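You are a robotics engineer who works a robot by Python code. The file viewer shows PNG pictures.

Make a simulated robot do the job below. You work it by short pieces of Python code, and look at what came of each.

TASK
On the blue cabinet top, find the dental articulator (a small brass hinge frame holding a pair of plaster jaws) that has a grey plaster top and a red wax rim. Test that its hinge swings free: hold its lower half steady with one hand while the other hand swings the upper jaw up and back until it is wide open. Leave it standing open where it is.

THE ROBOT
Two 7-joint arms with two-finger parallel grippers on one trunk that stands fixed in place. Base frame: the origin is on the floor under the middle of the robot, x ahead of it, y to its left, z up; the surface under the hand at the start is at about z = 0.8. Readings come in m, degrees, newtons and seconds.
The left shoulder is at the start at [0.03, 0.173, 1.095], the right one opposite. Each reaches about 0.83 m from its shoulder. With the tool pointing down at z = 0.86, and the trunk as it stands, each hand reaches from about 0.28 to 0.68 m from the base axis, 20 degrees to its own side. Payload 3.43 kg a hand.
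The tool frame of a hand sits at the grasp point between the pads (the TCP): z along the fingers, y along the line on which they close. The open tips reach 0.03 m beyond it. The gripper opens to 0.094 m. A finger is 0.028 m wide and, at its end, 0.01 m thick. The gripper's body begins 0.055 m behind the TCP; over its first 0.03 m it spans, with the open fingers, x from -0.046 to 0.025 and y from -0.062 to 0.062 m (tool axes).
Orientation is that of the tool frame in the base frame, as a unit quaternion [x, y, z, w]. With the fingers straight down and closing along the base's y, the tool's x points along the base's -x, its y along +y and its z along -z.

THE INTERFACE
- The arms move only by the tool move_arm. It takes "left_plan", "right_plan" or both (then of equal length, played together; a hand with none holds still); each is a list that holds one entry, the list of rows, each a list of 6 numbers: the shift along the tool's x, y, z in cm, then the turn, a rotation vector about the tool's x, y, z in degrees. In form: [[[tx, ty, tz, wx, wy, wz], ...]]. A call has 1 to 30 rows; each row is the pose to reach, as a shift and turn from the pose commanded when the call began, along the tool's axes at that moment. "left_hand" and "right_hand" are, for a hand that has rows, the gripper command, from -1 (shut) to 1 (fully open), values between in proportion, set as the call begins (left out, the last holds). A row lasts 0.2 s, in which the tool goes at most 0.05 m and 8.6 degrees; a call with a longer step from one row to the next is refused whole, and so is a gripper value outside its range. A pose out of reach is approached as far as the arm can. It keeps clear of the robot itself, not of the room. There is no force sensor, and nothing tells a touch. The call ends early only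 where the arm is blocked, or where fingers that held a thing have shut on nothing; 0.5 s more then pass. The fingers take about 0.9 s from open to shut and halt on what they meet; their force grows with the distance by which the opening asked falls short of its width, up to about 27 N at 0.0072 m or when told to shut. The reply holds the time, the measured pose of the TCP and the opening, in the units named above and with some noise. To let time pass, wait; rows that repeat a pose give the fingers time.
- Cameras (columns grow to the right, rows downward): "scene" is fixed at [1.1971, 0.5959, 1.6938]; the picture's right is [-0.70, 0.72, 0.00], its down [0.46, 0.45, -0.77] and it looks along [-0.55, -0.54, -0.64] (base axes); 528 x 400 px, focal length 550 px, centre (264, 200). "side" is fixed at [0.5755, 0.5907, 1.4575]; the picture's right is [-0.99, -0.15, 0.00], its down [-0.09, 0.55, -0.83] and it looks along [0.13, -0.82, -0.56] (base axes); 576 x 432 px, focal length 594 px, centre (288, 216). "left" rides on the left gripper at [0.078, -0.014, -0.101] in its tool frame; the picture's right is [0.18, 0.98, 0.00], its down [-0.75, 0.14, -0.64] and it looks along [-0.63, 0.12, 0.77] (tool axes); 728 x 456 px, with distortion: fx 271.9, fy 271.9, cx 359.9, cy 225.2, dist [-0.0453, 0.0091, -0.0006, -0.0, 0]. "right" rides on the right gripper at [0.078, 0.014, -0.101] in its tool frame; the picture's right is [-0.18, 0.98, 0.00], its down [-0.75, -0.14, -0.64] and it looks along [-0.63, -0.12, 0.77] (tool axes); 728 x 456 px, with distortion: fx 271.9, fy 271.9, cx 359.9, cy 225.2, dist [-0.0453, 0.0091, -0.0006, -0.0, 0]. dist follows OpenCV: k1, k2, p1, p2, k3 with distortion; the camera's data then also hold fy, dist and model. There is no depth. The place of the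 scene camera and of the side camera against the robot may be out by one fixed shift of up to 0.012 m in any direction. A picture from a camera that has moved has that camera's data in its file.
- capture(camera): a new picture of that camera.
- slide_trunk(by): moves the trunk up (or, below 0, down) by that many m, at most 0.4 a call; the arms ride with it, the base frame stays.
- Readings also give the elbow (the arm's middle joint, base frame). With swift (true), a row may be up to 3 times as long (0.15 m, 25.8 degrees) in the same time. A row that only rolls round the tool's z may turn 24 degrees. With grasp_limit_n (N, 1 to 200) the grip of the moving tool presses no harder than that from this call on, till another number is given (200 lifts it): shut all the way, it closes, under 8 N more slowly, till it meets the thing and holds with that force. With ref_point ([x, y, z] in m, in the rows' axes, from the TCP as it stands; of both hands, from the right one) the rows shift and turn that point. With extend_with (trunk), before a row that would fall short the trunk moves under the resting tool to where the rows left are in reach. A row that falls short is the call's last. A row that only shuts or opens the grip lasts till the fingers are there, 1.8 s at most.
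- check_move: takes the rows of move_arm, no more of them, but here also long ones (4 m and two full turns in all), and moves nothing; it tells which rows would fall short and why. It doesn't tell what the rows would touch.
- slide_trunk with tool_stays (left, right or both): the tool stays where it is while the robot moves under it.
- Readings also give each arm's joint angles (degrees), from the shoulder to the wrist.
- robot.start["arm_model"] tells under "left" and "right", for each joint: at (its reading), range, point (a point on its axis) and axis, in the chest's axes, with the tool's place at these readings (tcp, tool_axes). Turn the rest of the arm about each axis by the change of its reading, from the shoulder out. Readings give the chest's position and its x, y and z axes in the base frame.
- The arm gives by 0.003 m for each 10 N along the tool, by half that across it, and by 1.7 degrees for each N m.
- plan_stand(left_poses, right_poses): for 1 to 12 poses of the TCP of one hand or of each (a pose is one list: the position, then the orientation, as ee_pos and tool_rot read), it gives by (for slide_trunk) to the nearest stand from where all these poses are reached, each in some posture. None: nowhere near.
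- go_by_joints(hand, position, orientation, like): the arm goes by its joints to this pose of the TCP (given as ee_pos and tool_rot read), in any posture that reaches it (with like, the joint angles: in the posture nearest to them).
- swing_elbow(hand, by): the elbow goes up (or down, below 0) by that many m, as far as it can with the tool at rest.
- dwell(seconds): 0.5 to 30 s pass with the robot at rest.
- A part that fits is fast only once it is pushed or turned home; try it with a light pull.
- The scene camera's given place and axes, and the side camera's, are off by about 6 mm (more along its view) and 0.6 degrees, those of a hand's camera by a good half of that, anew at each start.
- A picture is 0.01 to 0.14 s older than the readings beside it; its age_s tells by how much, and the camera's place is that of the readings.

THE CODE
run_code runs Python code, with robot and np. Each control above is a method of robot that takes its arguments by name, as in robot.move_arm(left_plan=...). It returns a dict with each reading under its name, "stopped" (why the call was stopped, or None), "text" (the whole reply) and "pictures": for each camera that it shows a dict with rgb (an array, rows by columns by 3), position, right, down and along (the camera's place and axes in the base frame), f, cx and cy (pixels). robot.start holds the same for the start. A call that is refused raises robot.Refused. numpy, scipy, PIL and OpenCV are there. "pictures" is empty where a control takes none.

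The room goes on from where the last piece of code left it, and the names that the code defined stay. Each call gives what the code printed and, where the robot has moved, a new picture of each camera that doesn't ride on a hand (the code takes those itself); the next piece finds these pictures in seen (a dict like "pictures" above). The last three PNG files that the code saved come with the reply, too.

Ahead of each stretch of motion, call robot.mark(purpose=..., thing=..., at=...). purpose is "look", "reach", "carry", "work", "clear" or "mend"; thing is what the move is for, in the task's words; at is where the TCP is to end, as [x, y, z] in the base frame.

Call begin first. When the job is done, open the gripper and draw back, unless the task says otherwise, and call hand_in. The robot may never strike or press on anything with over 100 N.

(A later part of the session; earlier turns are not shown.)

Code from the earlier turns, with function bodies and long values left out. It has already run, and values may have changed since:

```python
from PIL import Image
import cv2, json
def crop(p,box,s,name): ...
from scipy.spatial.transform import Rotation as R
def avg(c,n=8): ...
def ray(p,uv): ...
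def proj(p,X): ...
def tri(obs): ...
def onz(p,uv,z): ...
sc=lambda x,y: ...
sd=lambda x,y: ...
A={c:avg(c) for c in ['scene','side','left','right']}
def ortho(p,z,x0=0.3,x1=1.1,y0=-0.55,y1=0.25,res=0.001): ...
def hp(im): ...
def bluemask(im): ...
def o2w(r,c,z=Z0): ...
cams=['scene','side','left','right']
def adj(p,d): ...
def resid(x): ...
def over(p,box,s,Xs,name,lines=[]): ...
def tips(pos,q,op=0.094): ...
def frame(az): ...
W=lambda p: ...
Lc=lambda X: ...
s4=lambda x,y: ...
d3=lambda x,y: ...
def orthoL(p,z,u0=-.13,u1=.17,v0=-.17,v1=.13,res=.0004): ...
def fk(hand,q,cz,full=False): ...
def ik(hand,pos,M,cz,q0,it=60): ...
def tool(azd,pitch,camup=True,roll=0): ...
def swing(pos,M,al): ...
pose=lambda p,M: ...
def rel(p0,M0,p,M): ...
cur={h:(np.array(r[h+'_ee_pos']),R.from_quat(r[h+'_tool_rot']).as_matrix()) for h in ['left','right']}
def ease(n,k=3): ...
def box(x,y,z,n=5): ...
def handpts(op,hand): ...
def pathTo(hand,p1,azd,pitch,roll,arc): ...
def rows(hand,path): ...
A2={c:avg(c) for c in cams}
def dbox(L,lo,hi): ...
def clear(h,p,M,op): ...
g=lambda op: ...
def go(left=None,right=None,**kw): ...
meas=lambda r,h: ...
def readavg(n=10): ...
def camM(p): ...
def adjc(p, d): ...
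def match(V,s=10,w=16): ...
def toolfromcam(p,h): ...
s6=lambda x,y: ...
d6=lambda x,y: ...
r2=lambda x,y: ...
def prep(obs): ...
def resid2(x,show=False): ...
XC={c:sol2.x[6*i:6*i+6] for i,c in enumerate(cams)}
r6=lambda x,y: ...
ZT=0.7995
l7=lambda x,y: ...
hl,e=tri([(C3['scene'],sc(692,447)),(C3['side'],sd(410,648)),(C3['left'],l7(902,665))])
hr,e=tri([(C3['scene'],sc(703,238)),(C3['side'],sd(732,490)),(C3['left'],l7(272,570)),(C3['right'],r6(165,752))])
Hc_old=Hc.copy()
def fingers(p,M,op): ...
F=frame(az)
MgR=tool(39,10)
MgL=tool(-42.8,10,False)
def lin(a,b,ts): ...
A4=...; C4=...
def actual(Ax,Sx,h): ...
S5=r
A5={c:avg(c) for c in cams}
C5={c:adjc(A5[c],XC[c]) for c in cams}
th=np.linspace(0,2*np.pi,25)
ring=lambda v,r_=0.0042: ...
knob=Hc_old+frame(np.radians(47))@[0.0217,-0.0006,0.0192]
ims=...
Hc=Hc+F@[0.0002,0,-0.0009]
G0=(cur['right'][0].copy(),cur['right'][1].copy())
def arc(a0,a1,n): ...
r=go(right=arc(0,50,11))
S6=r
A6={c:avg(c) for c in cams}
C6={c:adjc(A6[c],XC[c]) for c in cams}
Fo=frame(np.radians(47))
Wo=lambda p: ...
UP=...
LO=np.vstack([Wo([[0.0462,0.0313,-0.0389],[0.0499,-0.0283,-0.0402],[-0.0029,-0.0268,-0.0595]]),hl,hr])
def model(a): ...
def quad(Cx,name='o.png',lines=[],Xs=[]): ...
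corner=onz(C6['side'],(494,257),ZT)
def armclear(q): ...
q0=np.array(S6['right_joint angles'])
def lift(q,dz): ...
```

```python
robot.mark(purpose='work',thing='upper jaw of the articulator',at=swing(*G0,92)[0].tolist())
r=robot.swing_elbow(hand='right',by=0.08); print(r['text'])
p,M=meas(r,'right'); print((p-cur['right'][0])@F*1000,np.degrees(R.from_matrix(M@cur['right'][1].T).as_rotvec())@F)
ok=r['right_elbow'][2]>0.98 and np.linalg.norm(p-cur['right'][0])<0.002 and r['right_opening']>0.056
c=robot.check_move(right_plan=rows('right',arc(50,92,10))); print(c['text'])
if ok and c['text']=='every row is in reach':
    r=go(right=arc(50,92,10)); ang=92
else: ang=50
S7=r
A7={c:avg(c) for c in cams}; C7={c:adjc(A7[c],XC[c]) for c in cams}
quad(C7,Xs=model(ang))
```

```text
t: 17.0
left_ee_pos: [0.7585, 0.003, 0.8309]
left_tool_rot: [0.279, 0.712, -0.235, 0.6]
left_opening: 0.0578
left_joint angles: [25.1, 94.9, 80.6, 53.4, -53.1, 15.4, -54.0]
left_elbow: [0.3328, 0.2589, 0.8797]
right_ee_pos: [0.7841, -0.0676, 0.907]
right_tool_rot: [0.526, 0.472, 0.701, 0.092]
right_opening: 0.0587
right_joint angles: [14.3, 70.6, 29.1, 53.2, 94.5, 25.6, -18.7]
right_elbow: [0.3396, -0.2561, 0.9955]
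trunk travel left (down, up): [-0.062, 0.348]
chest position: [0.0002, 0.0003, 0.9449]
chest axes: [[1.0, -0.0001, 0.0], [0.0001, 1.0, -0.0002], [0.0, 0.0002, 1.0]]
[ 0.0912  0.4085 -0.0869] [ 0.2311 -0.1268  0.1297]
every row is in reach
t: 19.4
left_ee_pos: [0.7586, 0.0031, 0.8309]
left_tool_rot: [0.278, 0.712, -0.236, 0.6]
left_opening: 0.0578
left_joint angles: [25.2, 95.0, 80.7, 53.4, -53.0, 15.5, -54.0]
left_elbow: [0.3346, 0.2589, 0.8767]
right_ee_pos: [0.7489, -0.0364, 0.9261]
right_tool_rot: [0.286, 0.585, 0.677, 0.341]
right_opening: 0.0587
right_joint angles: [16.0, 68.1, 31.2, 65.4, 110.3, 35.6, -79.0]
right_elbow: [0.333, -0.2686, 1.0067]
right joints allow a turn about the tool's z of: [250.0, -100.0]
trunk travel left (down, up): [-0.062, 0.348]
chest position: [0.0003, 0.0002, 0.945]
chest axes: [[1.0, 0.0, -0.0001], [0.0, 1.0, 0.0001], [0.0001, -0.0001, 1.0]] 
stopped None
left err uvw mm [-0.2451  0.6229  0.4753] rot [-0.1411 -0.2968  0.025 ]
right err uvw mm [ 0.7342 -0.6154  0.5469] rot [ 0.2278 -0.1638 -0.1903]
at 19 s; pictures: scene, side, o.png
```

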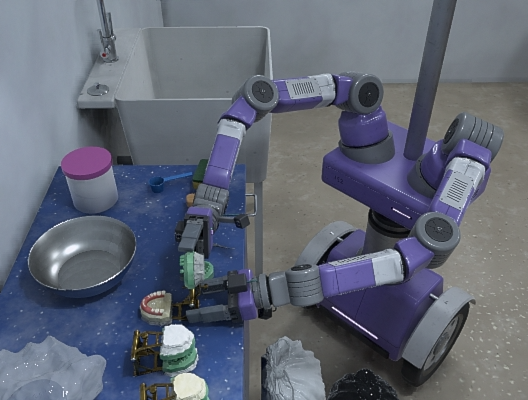

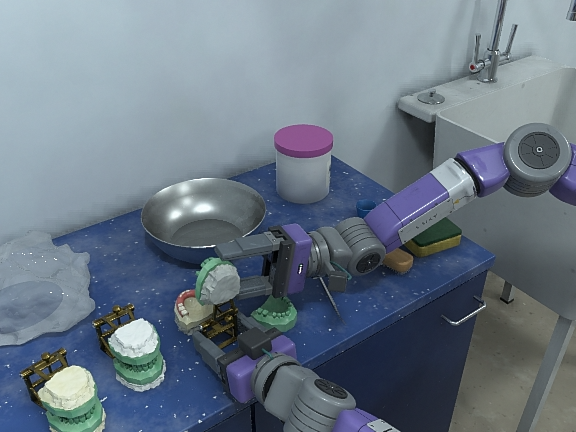

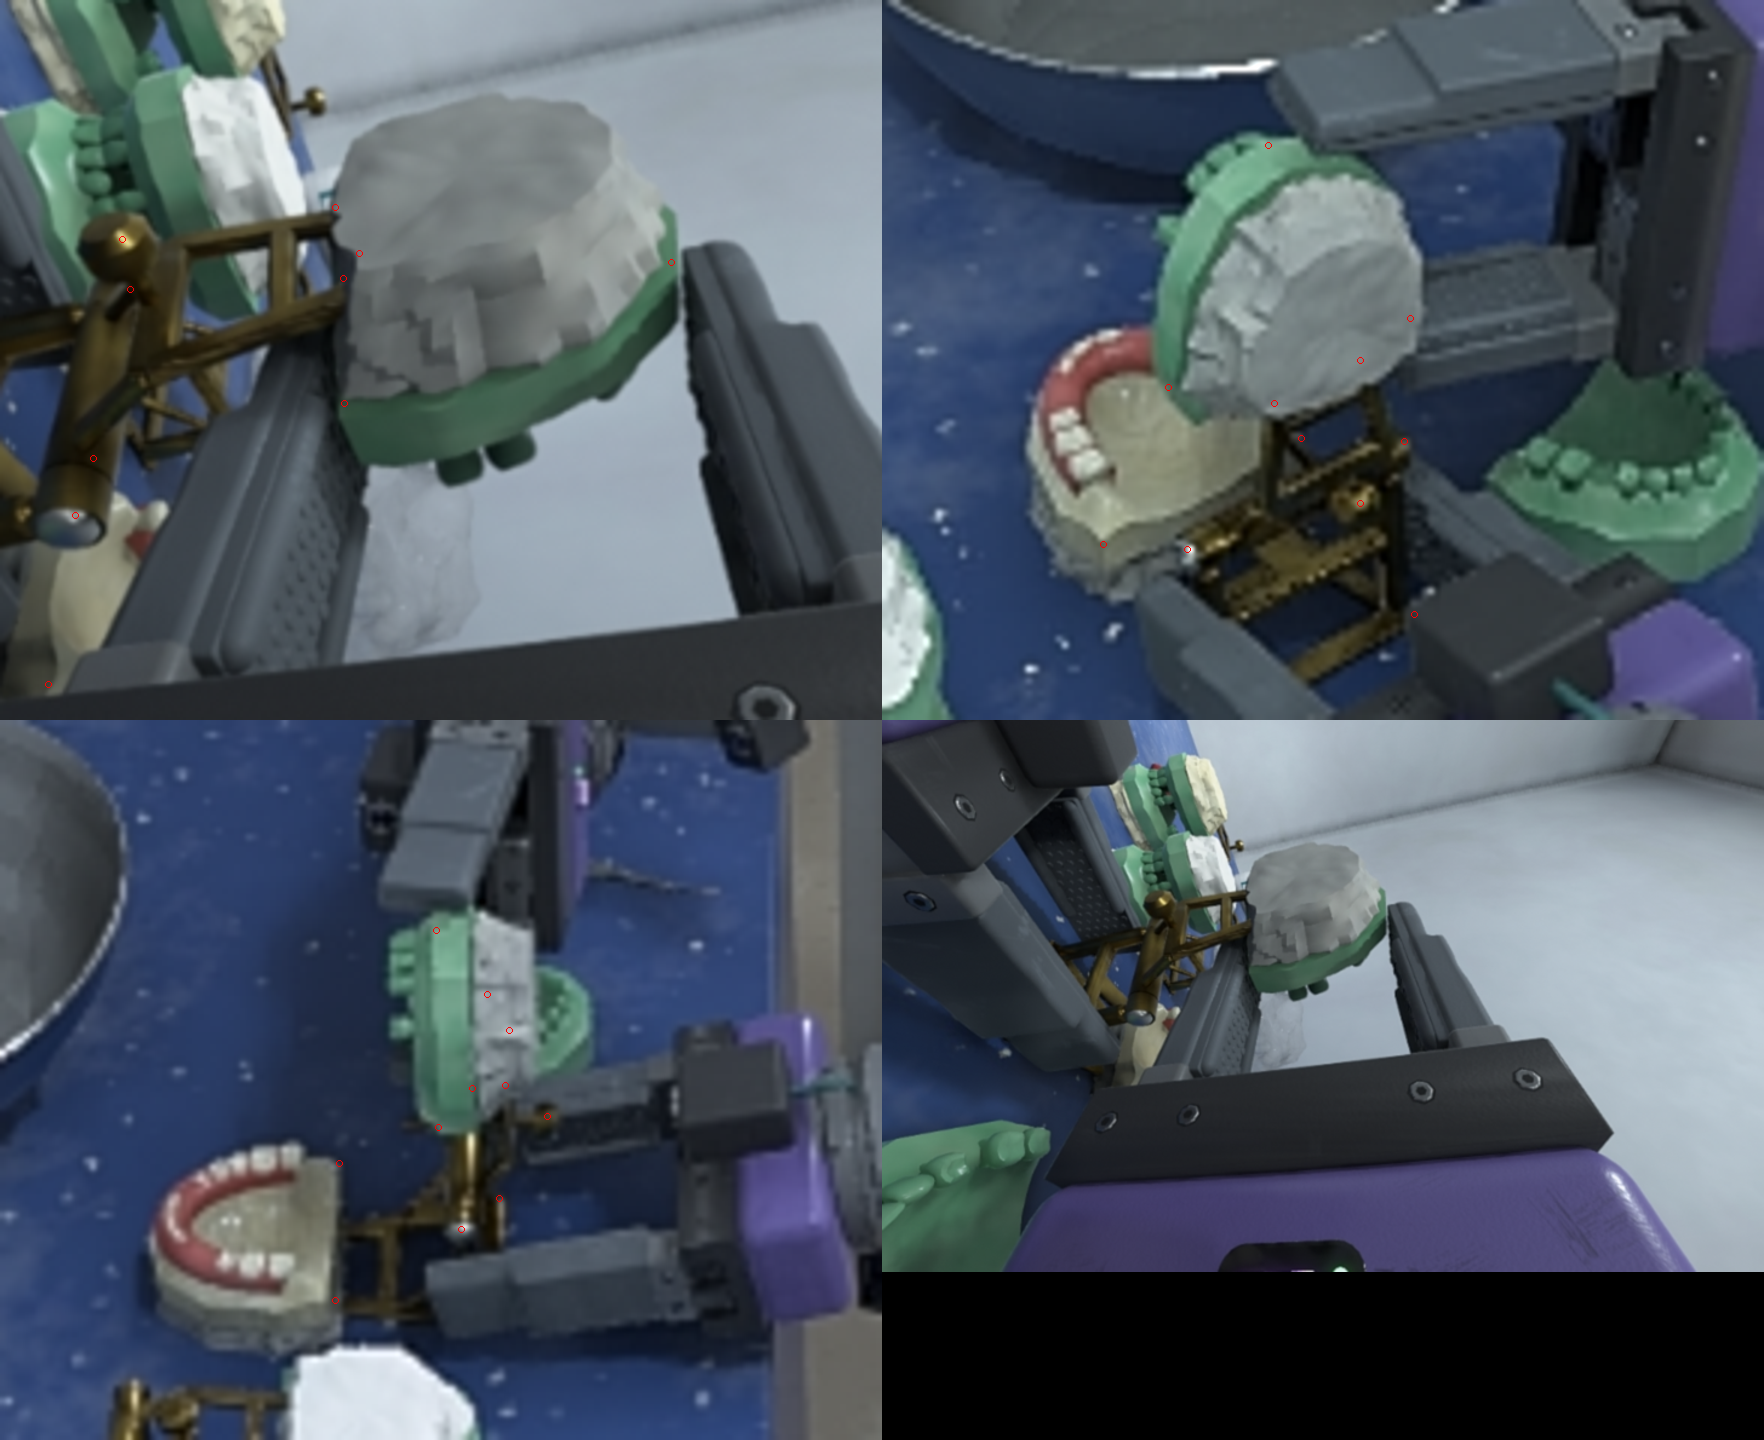

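```python
def shift(a,b,box,feat,s=12):
    x0,y0,x1,y1=box; fa,fb=feat(a['rgb']),feat(b['rgb'])
    res=cv2.matchTemplate(fb[y0-s:y1+s,x0-s:x1+s],fa[y0:y1,x0:x1],cv2.TM_CCOEFF_NORMED)
    i,j=np.unravel_index(res.argmax(),res.shape)
    if not(0<i<2*s and 0<j<2*s): return np.array([j-s,i-s],float)
    di=.5*(res[i-1,j]-res[i+1,j])/(res[i-1,j]-2*res[i,j]+res[i+1,j]);dj=.5*(res[i,j-1]-res[i,j+1])/(res[i,j-1]-2*res[i,j]+res[i,j+1])
    return np.array([j-s+dj,i-s+di])
def green(im):
    f=im.astype(np.float32); return (f[...,1]-f[...,0])/(f.sum(2)+30)
def redb(im):
    f=im.astype(np.float32); return (f[...,0]-f[...,2])/(f.sum(2)+30)
JB=(312,165,405,218); LB=(139,290,160,324)
print('ref',shift(A6['right'],A7['right'],JB,green),shift(A6['scene'],A7['scene'],LB,redb))
for a in [100,110,115,120,125,130,135]:
    p,M=swing(*G0,a)
    X=np.vstack([box((-.024,.024),(-.05,.05),(-.1,-.055),9),box((-.016,.016),(-.053,.053),(-.065,-.045),5)])@M.T+p
    hpn=handpts(.059,'right'); XR=np.vstack([v for k,v in hpn.items()])@M.T+p
    XL=np.vstack(list(handpts(.058,'left').values()))@MgL.T+cur['left'][0]
    print(a,'lowest body pt',Lc(X[X[:,2].argmin()]),X[:,2].min().round(4),'hand-hand',np.linalg.norm(XR[:,None]-XL[None],axis=2).min().round(3))
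print(robot.check_move(right_plan=rows('right',arc(92,125,8)))['text'])
robot.mark(purpose='work',thing='upper jaw of the articulator',at=swing(*G0,118)[0].tolist())
for a1,n in [(103,4),(108,2),(113,2),(118,2)]:
    path=arc(ang,a1,n); r=robot.move_arm(right_plan=rows('right',path),grasp_limit_n=5); cur['right']=path[-1]; ang=a1
    Ax={c:avg(c,2) for c in ['right','scene']}
    sj=shift(A7['right'],Ax['right'],JB,green); sl=shift(A7['scene'],Ax['scene'],LB,redb)
    p,M=meas(r,'right'); er=np.degrees(R.from_matrix(M@cur['right'][1].T).as_rotvec())@F
    print(ang,'jaw slip px',sj,'base px',sl,'err',(p-cur['right'][0])@F*1000,er,r['right_opening'],r['left_opening'],r['right_elbow'],r['stopped'])
    if r['stopped'] or np.linalg.norm(sj)>1.5 or np.linalg.norm(sl)>0.4 or abs(er[1])>0.7 or r['right_elbow'][2]<0.96: break
S8=r
A8={c:avg(c) for c in cams}; C8={c:adjc(A8[c],XC[c]) for c in cams}
quad(C8,Xs=model(ang))
```

```text
ref [-0.0239 -1.0476] [ 0.0213 -0.0662]
100 lowest body pt [-0.0392 -0.1206  0.0016] 0.8558 hand-hand 0.037
110 lowest body pt [-0.0388 -0.1206 -0.0053] 0.849 hand-hand 0.033
115 lowest body pt [-0.0382 -0.1206 -0.0086] 0.8456 hand-hand 0.03
120 lowest body pt [-0.0373 -0.1206 -0.0119] 0.8423 hand-hand 0.028
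125 lowest body pt [-0.0361 -0.1206 -0.0151] 0.8391 hand-hand 0.025
130 lowest body pt [-0.0347 -0.1206 -0.0182] 0.836 hand-hand 0.023
135 lowest body pt [-0.033  -0.1206 -0.0212] 0.833 hand-hand 0.02
every row is in reach
103 jaw slip px [0.103 0.024] base px [-0.0276  0.0045] err [ 1.5773  0.3705 -0.3844] [ 0.2467 -0.0499  0.0019] 0.0588 0.0578 [0.3342, -0.2669, 1.0116] None
108 jaw slip px [0.1791 0.0298] base px [-0.0331 -0.0059] err [ 1.1505 -0.725   0.2496] [ 0.2753  0.0808 -0.0005] 0.0588 0.0578 [0.3351, -0.2672, 1.0069] None
113 jaw slip px [ 0.0311 -0.0923] base px [-0.0251 -0.0073] err [0.1544 0.1063 0.4058] [ 0.5751 -0.1035  0.0364] 0.0588 0.0578 [0.3351, -0.2672, 1.0069] None
118 jaw slip px [0.3055 0.031 ] base px [ 0.027  -0.3164] err [ 1.2563 -0.2119  0.5694] [0.5478 0.4588 0.1113] 0.0591 0.0578 [0.3357, -0.2615, 1.0083] None
at 23 s; pictures: scene, side, o.png
```

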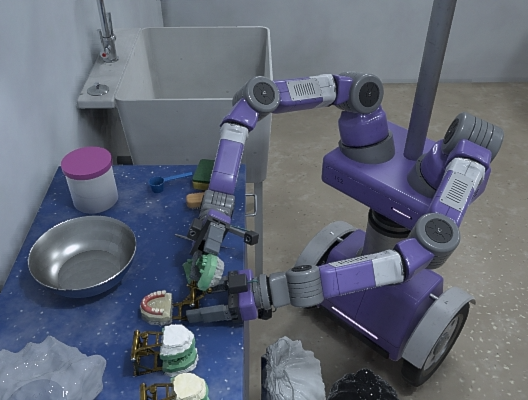

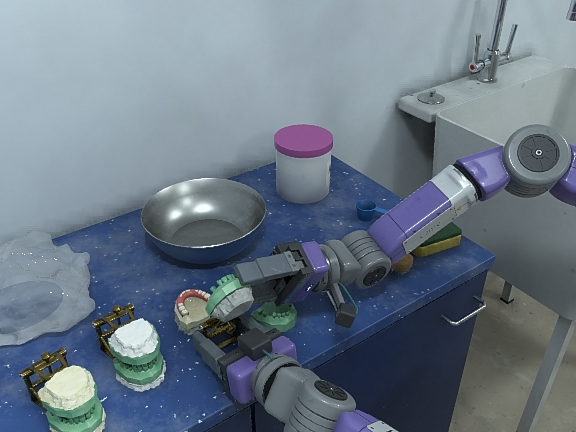

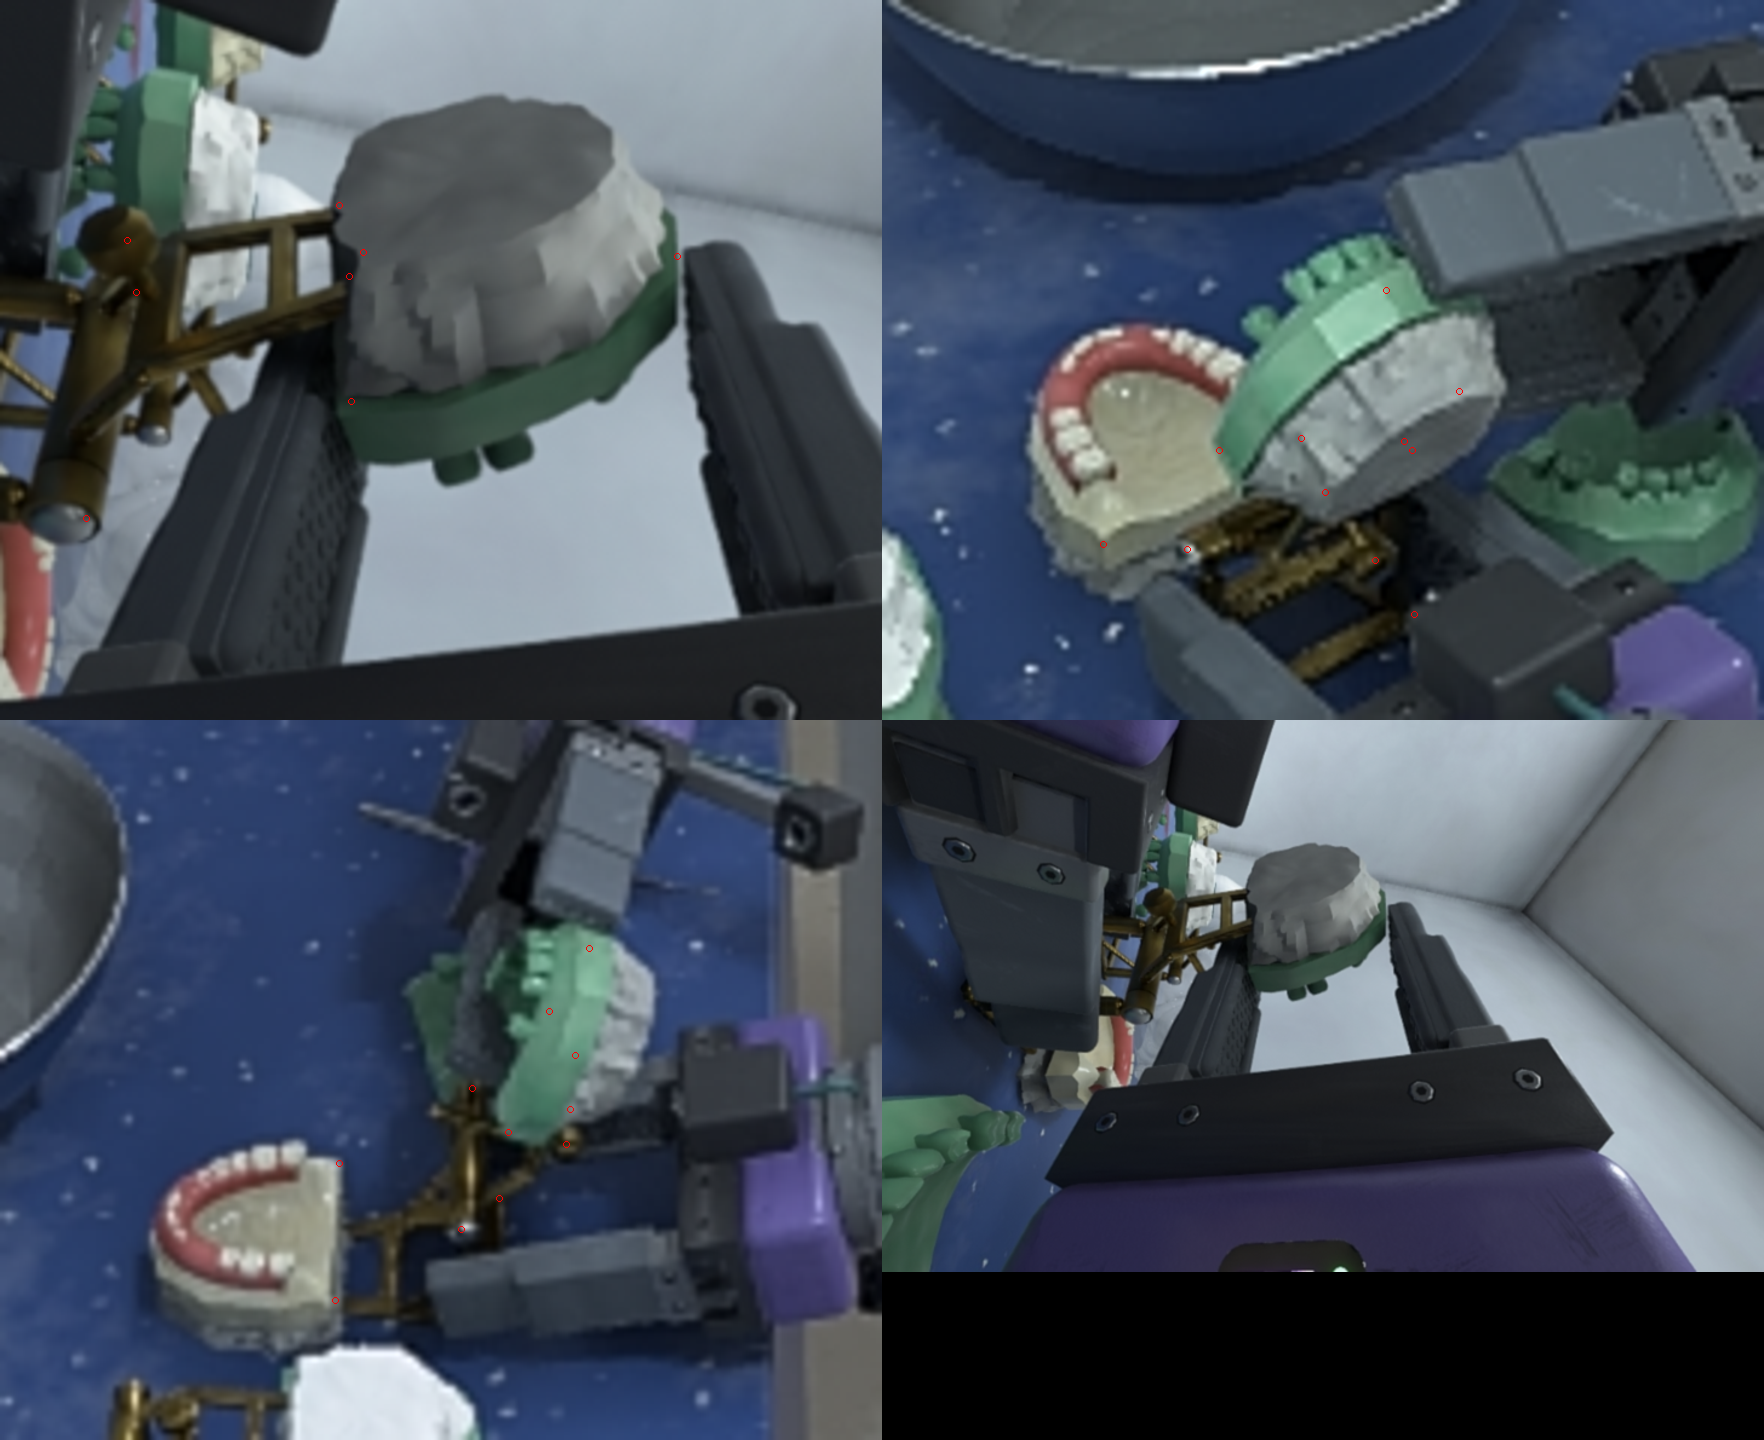

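```python
print(S8['text'])
for n,Ax in [('50',A6),('118',A8)]:
    print(n,'scene base',shift(A7['scene'],Ax['scene'],LB,redb),'side base',shift(A7['side'],Ax['side'],(172,300,190,328),redb))
gray=lambda im:im.astype(np.float32).mean(2)
print('left hand',shift(A7['scene'],A8['scene'],(226,295,262,322),gray),shift(A7['side'],A8['side'],(228,360,290,410),gray))
for n,Ax,Sx in [('0',A5,S5),('50',A6,S6),('92',A7,S7),('118',A8,S8)]:
    p,M=actual(Ax,Sx,'left'); pr,Mr=actual(Ax,Sx,'right')
    print(n,(p-cur['left'][0])@F*1000,np.degrees(R.from_matrix(M@MgL.T).as_rotvec())@F,'right rot',np.degrees(R.from_matrix(Mr@MgR.T).as_rotvec())@F)
ims=[np.array(over(Cx['scene'],(130,270,215,335),10,[],None)) for Cx in (C7,C8)]
df=dict(C8['scene']); df['rgb']=np.clip(128+2*(A8['scene']['rgb'].astype(int)-A7['scene']['rgb']),0,255).astype(np.uint8)
ds=dict(C8['side']); ds['rgb']=np.clip(128+2*(A8['side']['rgb'].astype(int)-A7['side']['rgb']),0,255).astype(np.uint8)
Image.fromarray(np.vstack([np.hstack(ims),np.hstack([np.array(over(df,(130,270,215,335),10,[],None)),np.array(over(ds,(150,250,320,380),5,[],None))])])).save('d.png')
```

```text
t: 23.1
left_ee_pos: [0.7582, 0.0034, 0.8308]
left_tool_rot: [0.277, 0.709, -0.236, 0.603]
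left_opening: 0.0578
left_joint angles: [25.4, 95.7, 81.8, 53.4, -53.0, 15.7, -55.3]
left_elbow: [0.3352, 0.26, 0.8761]
right_ee_pos: [0.7266, -0.0152, 0.919]
right_tool_rot: [0.118, 0.616, 0.622, 0.47]
right_opening: 0.0591
right_joint angles: [14.9, 68.2, 27.8, 68.5, 109.4, 43.6, -103.2]
right_elbow: [0.3357, -0.2615, 1.0083]
right joints allow a turn about the tool's z of: [280.0, -70.0]
trunk travel left (down, up): [-0.062, 0.348]
chest position: [0.0002, 0.0001, 0.945]
chest axes: [[1.0, 0.0, 0.0], [0.0, 1.0, 0.0001], [0.0, -0.0001, 1.0]]
50 scene base [-0.0692  0.0351] side base [ 0.0273 -0.0616]
118 scene base [ 0.0211 -0.3143] side base [ 0.103  -0.2129]
left hand [0.1652 0.1861] [0.2218 1.2147]
0 [-0.161   0.0154 -0.0279] [ 0.0009 -0.2168  0.1106] right rot [ 0.1027 -0.1985 -0.0381]
50 [ 0.0431 -0.0019 -0.0342] [ 0.0314 -0.2007  0.0989] right rot [  0.1261 -50.0393  -0.0501]
92 [-0.1193  0.3205  0.0126] [-0.0956 -0.2356  0.0771] right rot [  0.0234 -92.1817  -0.4136]
118 [-0.6536 -0.0258  0.4883] [-0.041  -0.7926  0.0382] right rot [   0.3875 -117.5188   -0.551 ]
at 23 s; pictures: d.png
```

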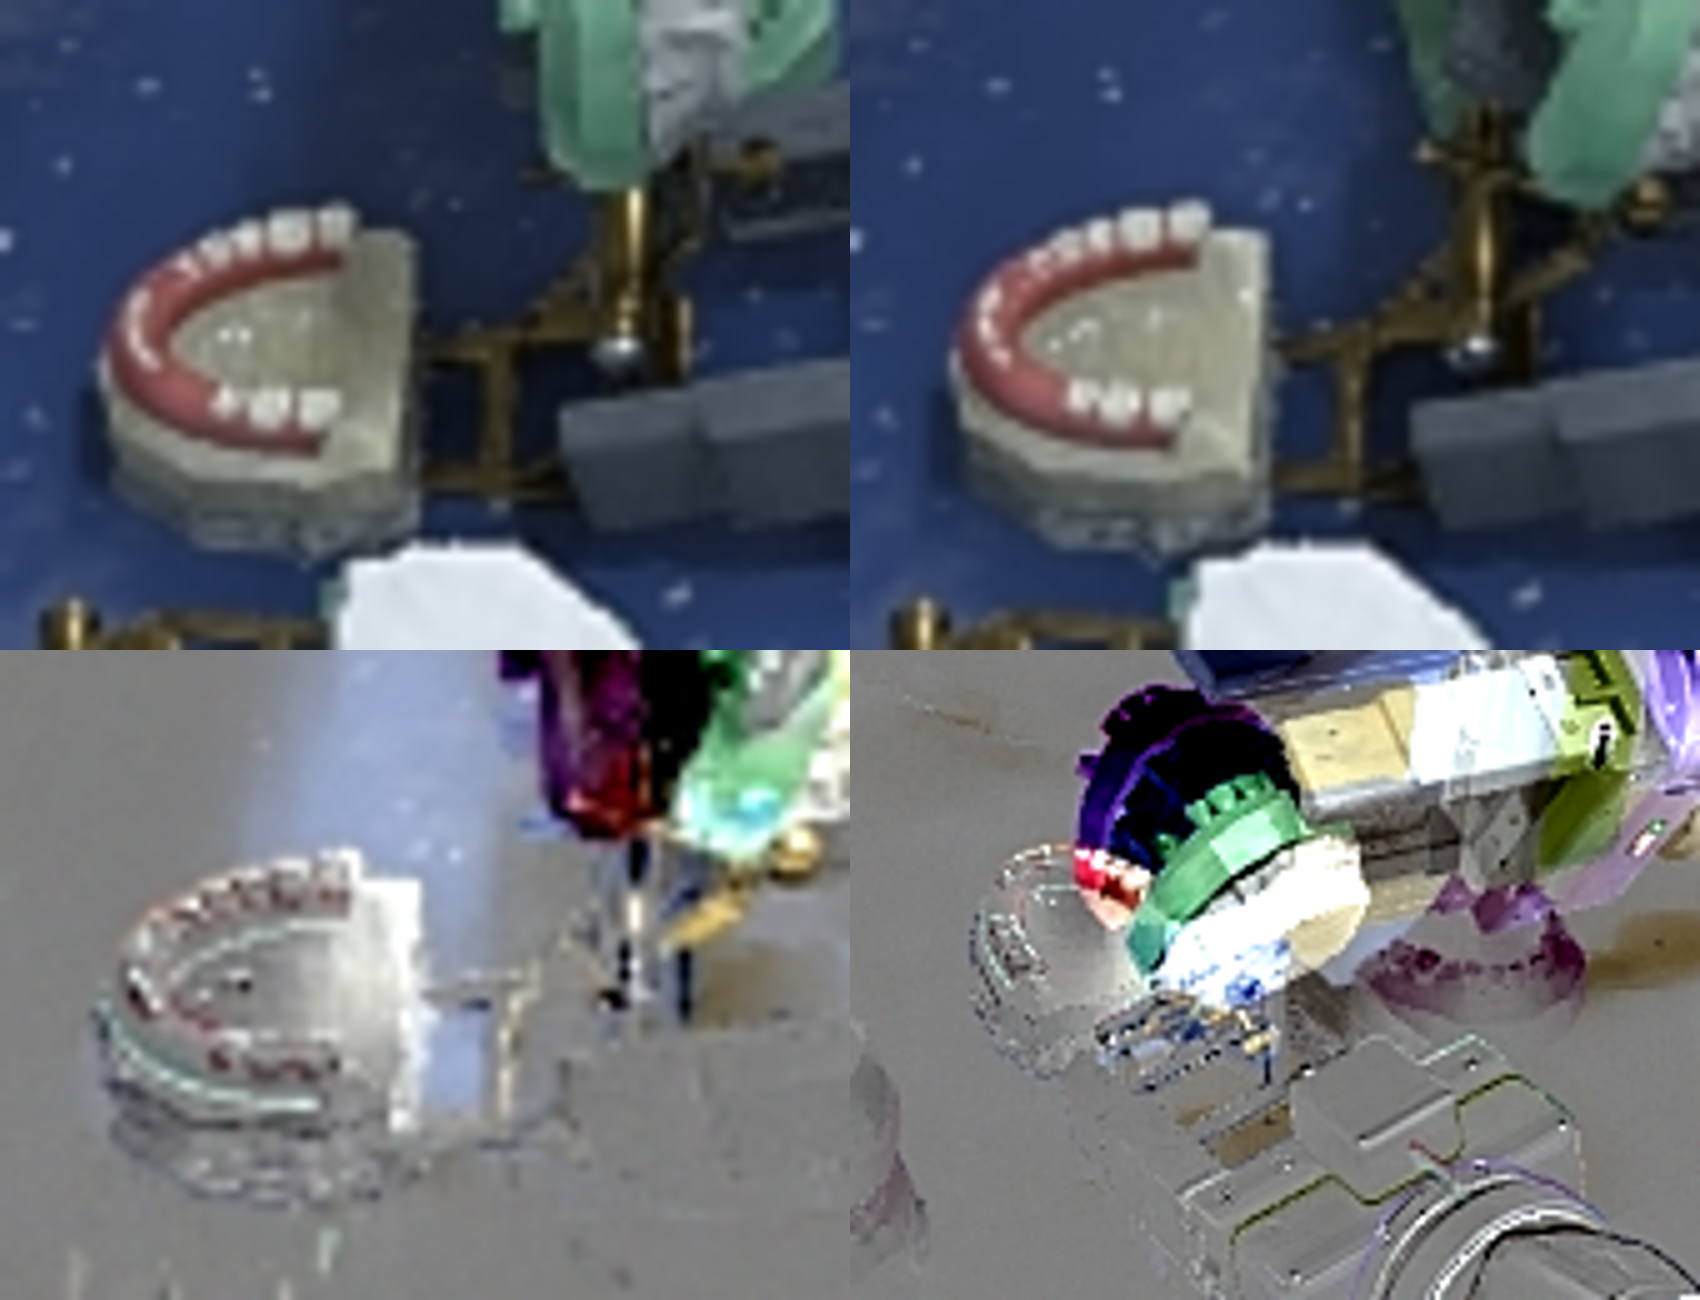

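```python
tip0=G0[0]+0.03*G0[1][:,2]
def outpose(dv,azd,a=115.5,up=0,back=0,pitch=10):
    M=tool(azd,pitch); p,M=swing(tip0-F[:,1]*dv-0.03*M[:,2],M,a); return p+[0,0,up]-F[:,0]*back,M
PR=[outpose(0,39,116),outpose(0,39),outpose(0,39),outpose(0.002,40),outpose(0.008,43),outpose(0.018,47),outpose(0.031,51),outpose(0.047,55),
    outpose(0.066,59,up=0.005),outpose(0.086,63,up=0.016),outpose(0.104,66,up=0.03),outpose(0.116,68,up=0.041),outpose(0.12,69,up=0.045)]
q=np.array(S8['right_joint angles'])
for p,M in PR:
    q,e=ik('right',p,M,.945,q); print(q.round(),Lc(p),*armclear(q))
print(robot.check_move(right_plan=rows('right',PR))['text'])
```

```text
[  15.   68.   28.   69.  110.   43. -102.] [-0.0288 -0.0343  0.0652] [ 0.3344 -0.2649  1.0096] {'elbow': [0.139, 0.177, 0.121], 'fore': [0.051, 0.027, 0.057], 'wrist': [0.037, 0.041, 0.094]}
[  15.   68.   28.   69.  110.   43. -102.] [-0.0282 -0.0343  0.0655] [ 0.3343 -0.265   1.0097] {'elbow': [0.139, 0.177, 0.122], 'fore': [0.052, 0.028, 0.057], 'wrist': [0.037, 0.041, 0.094]}
[  15.   68.   28.   69.  110.   43. -102.] [-0.0282 -0.0343  0.0655] [ 0.3343 -0.265   1.0097] {'elbow': [0.139, 0.177, 0.122], 'fore': [0.052, 0.028, 0.057], 'wrist': [0.037, 0.041, 0.094]}
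[  15.   67.   28.   70.  111.   42. -103.] [-0.0285 -0.0364  0.066 ] [ 0.3326 -0.2673  1.0143] {'elbow': [0.144, 0.182, 0.126], 'fore': [0.055, 0.03, 0.059], 'wrist': [0.041, 0.041, 0.093]}
[  16.   64.   28.   74.  114.   39. -106.] [-0.0291 -0.0426  0.0673] [ 0.3274 -0.2732  1.0276] {'elbow': [0.157, 0.196, 0.139], 'fore': [0.066, 0.036, 0.066], 'wrist': [0.053, 0.042, 0.091]}
[  16.   61.   28.   78.  119.   36. -110.] [-0.03   -0.0526  0.0692] [ 0.3192 -0.2801  1.0459] {'elbow': [0.176, 0.216, 0.159], 'fore': [0.081, 0.047, 0.074], 'wrist': [0.069, 0.047, 0.088]}
[  16.   56.   27.   83.  124.   34. -113.] [-0.0309 -0.0656  0.0711] [ 0.3094 -0.286   1.0654] {'elbow': [0.197, 0.239, 0.181], 'fore': [0.096, 0.06, 0.082], 'wrist': [0.084, 0.054, 0.087]}
[  16.   52.   25.   88.  129.   32. -117.] [-0.0318 -0.0814  0.0729] [ 0.2977 -0.2906  1.0859] {'elbow': [0.22, 0.263, 0.205], 'fore': [0.111, 0.075, 0.089], 'wrist': [0.099, 0.063, 0.087]}
[  16.   47.   24.   93.  134.   29. -119.] [-0.0327 -0.1     0.0798] [ 0.2823 -0.2939  1.1095] {'elbow': [0.247, 0.291, 0.234], 'fore': [0.131, 0.096, 0.103], 'wrist': [0.118, 0.081, 0.095]}
[  15.   41.   22.   97.  138.   26. -120.] [-0.0335 -0.1195  0.0926] [ 0.2633 -0.2953  1.1345] {'elbow': [0.277, 0.323, 0.265], 'fore': [0.156, 0.122, 0.125], 'wrist': [0.143, 0.106, 0.112]}
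[  15.   37.   22.  100.  140.   23. -120.] [-0.0342 -0.1371  0.1079] [ 0.2444 -0.2968  1.1549] {'elbow': [0.302, 0.35, 0.293], 'fore': [0.18, 0.147, 0.149], 'wrist': [0.168, 0.131, 0.134]}
[  15.   33.   22.  101.  141.   20. -120.] [-0.0346 -0.1487  0.1198] [ 0.2307 -0.2974  1.1676] {'elbow': [0.319, 0.368, 0.311], 'fore': [0.198, 0.165, 0.166], 'wrist': [0.186, 0.15, 0.151]}
[  15.   32.   21.  102.  141.   19. -120.] [-0.0348 -0.1525  0.1242] [ 0.2256 -0.2966  1.1725] {'elbow': [0.325, 0.375, 0.318], 'fore': [0.205, 0.173, 0.174], 'wrist': [0.194, 0.157, 0.158]}
every row is in reach
at 23 s; pictures: scene, side
```

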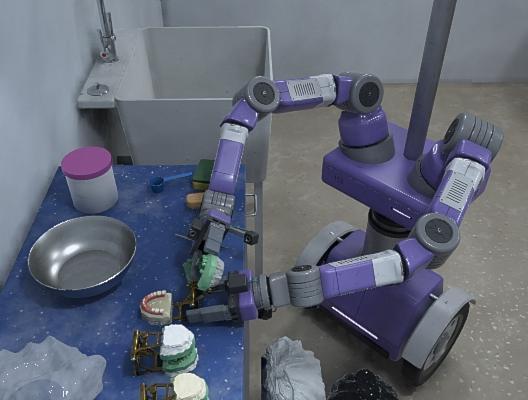

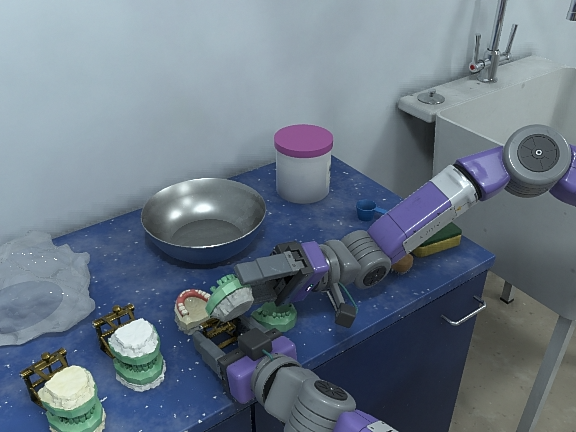

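```python
robot.mark(purpose='clear',thing='upper jaw of the articulator',at=PR[-1][0].tolist())
r=go(right=PR,right_hand=g(.075)); S9=r
A9={c:avg(c) for c in cams}; C9={c:adjc(A9[c],XC[c]) for c in cams}
print('base',shift(A7['scene'],A9['scene'],LB,redb))
quad(C9,Xs=model(115))
```

```text
t: 26.2
left_ee_pos: [0.7583, 0.0032, 0.8309]
left_tool_rot: [0.279, 0.713, -0.234, 0.599]
left_opening: 0.0578
left_joint angles: [25.2, 94.9, 80.6, 53.6, -53.1, 15.4, -54.0]
left_elbow: [0.3333, 0.2596, 0.8794]
right_ee_pos: [0.644, -0.0984, 0.9782]
right_tool_rot: [0.217, 0.762, 0.426, 0.437]
right_opening: 0.0747
right_joint angles: [13.4, 31.8, 19.9, 101.5, 139.8, 19.1, -117.5]
right_elbow: [0.2253, -0.2922, 1.1724]
right joints allow a turn about the tool's z of: [320.0, -160.0]
trunk travel left (down, up): [-0.062, 0.348]
chest position: [0.0003, 0.0001, 0.945]
chest axes: [[1.0, 0.0, -0.0001], [0.0, 1.0, 0.0002], [0.0001, -0.0002, 1.0]] 
stopped None
left err uvw mm [-0.5332  0.4924  0.4753] rot [ 0.032  -0.0555  0.0856]
right err uvw mm [ 0.8874  0.8092 -0.2311] rot [0.0306 0.0713 0.1163]
base [ 0.1134 -0.0302]
at 26 s; pictures: scene, side, o.png
```

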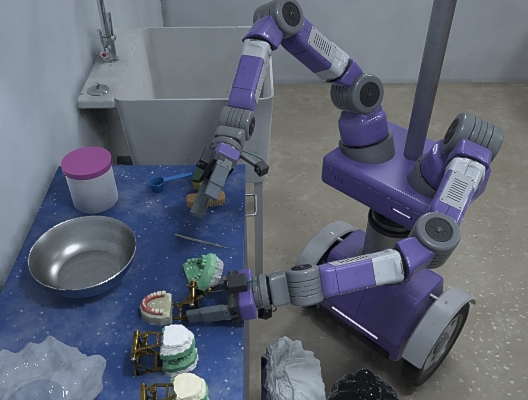

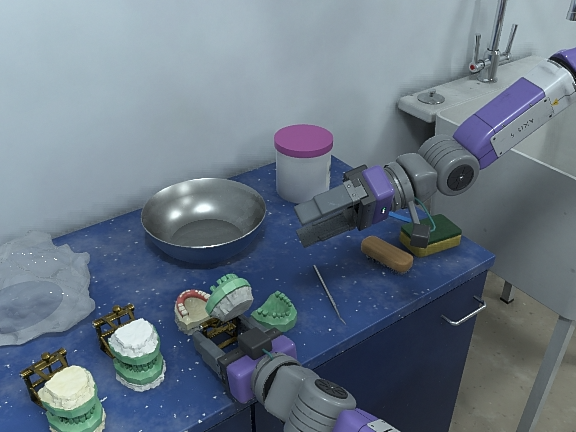

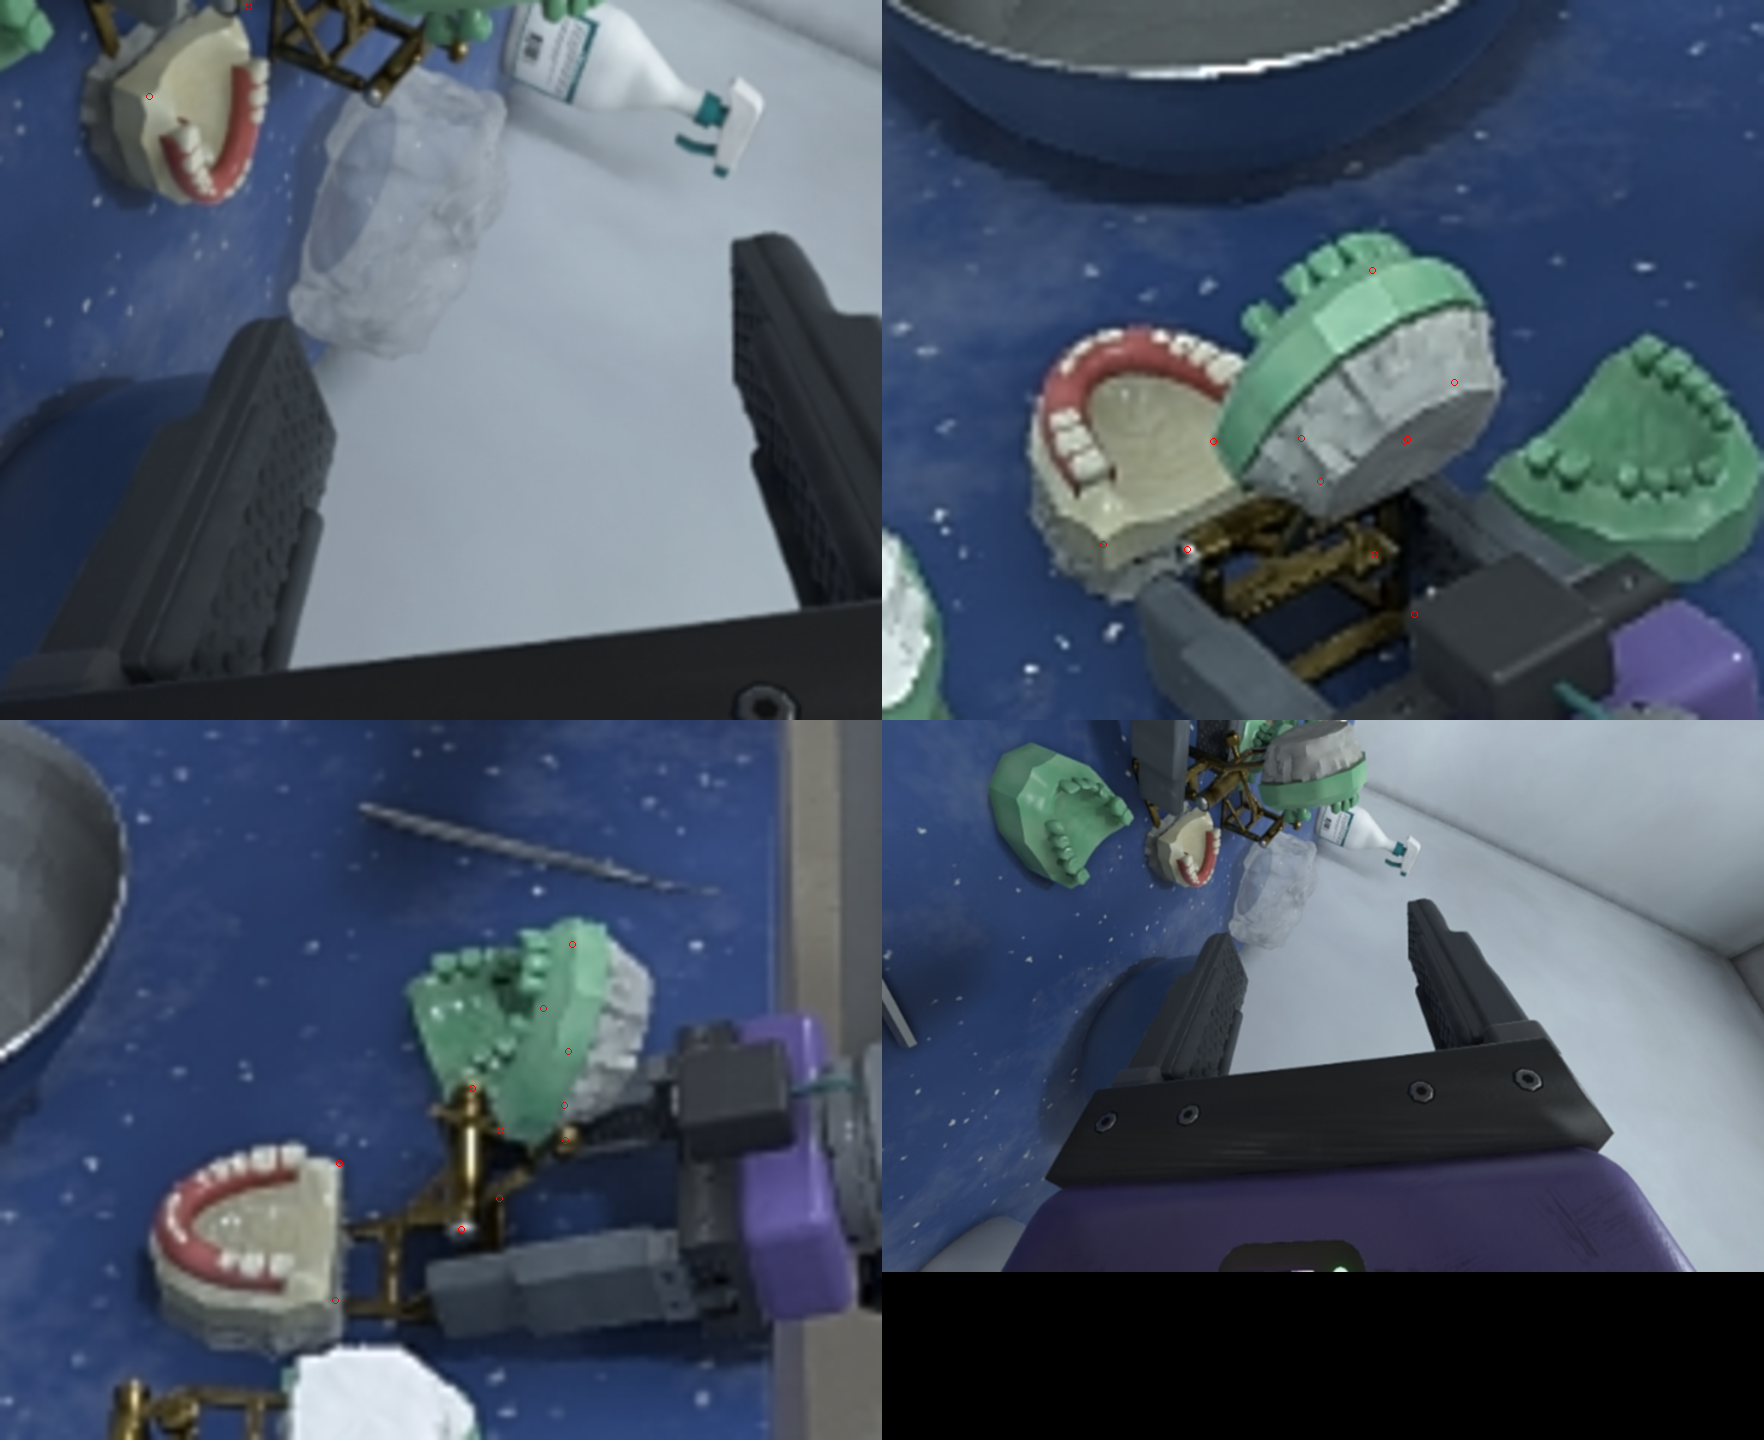

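```python
print('cart top',[onz(A['left'],(700,250),z) for z in (0.8,0.9)])
p0,M0=cur['left']; p1=p0-0.125*M0[:,2]
PL=[(p0,M0)]*3+lin((p0,M0),(p1,M0),ease(8,4))
c=robot.check_move(left_plan=rows('left',PL)); print(c['text'])
if c['text']=='every row is in reach' and onz(A['left'],(700,250),0.9)[1]>0.6:
    robot.mark(purpose='clear',thing='lower half of the articulator',at=p1.tolist())
    r=go(left=PL,left_hand=g(.076))
A10={c:avg(c) for c in cams}; C10={c:adjc(A10[c],XC[c]) for c in cams}
print('base',shift(A7['scene'],A10['scene'],LB,redb),'jaw',shift(A9['side'],A10['side'],(207,272,250,312),green))
Image.fromarray(np.vstack([np.hstack([np.array(over(Ax['side'],(0,110,480,432),2,[],None)) for Ax in (A2,A10)]),
 np.hstack([np.array(over(Ax['scene'],(0,130,320,400),3,[],None)) for Ax in (A2,A10)])])).save('o.png')
```

```text
cart top [array([0.7049, 1.0779, 0.8   ]), array([0.6397, 0.8753, 0.9   ])]
every row is in reach
t: 29.2
left_ee_pos: [0.6666, 0.087, 0.8514]
left_tool_rot: [0.278, 0.712, -0.235, 0.6]
left_opening: 0.0755
left_joint angles: [46.9, 77.7, 69.0, 88.4, -51.0, 3.0, -41.6]
left_elbow: [0.2679, 0.3898, 0.9249]
right_ee_pos: [0.644, -0.0979, 0.9781]
right_tool_rot: [0.217, 0.762, 0.426, 0.437]
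right_opening: 0.0747
right_joint angles: [13.4, 31.9, 19.9, 101.4, 139.8, 19.1, -117.5]
right_elbow: [0.2303, -0.2922, 1.1741]
left joints allow a turn about the tool's z of: [150.0, -340.0]
trunk travel left (down, up): [-0.062, 0.348]
chest position: [0.0002, 0.0003, 0.945]
chest axes: [[1.0, 0.0, 0.0], [0.0, 1.0, -0.0001], [0.0, 0.0001, 1.0]] 
stopped None
left err uvw mm [-1.6524 -0.3258 -0.7308] rot [-0.0594 -0.2648  0.0936]
right err uvw mm [ 0.5476  1.176  -0.3311] rot [0.0306 0.0713 0.1163]
base [0.1228 0.0119] jaw [-0.0095  0.0032]
at 29 s; pictures: scene, side, o.png
```

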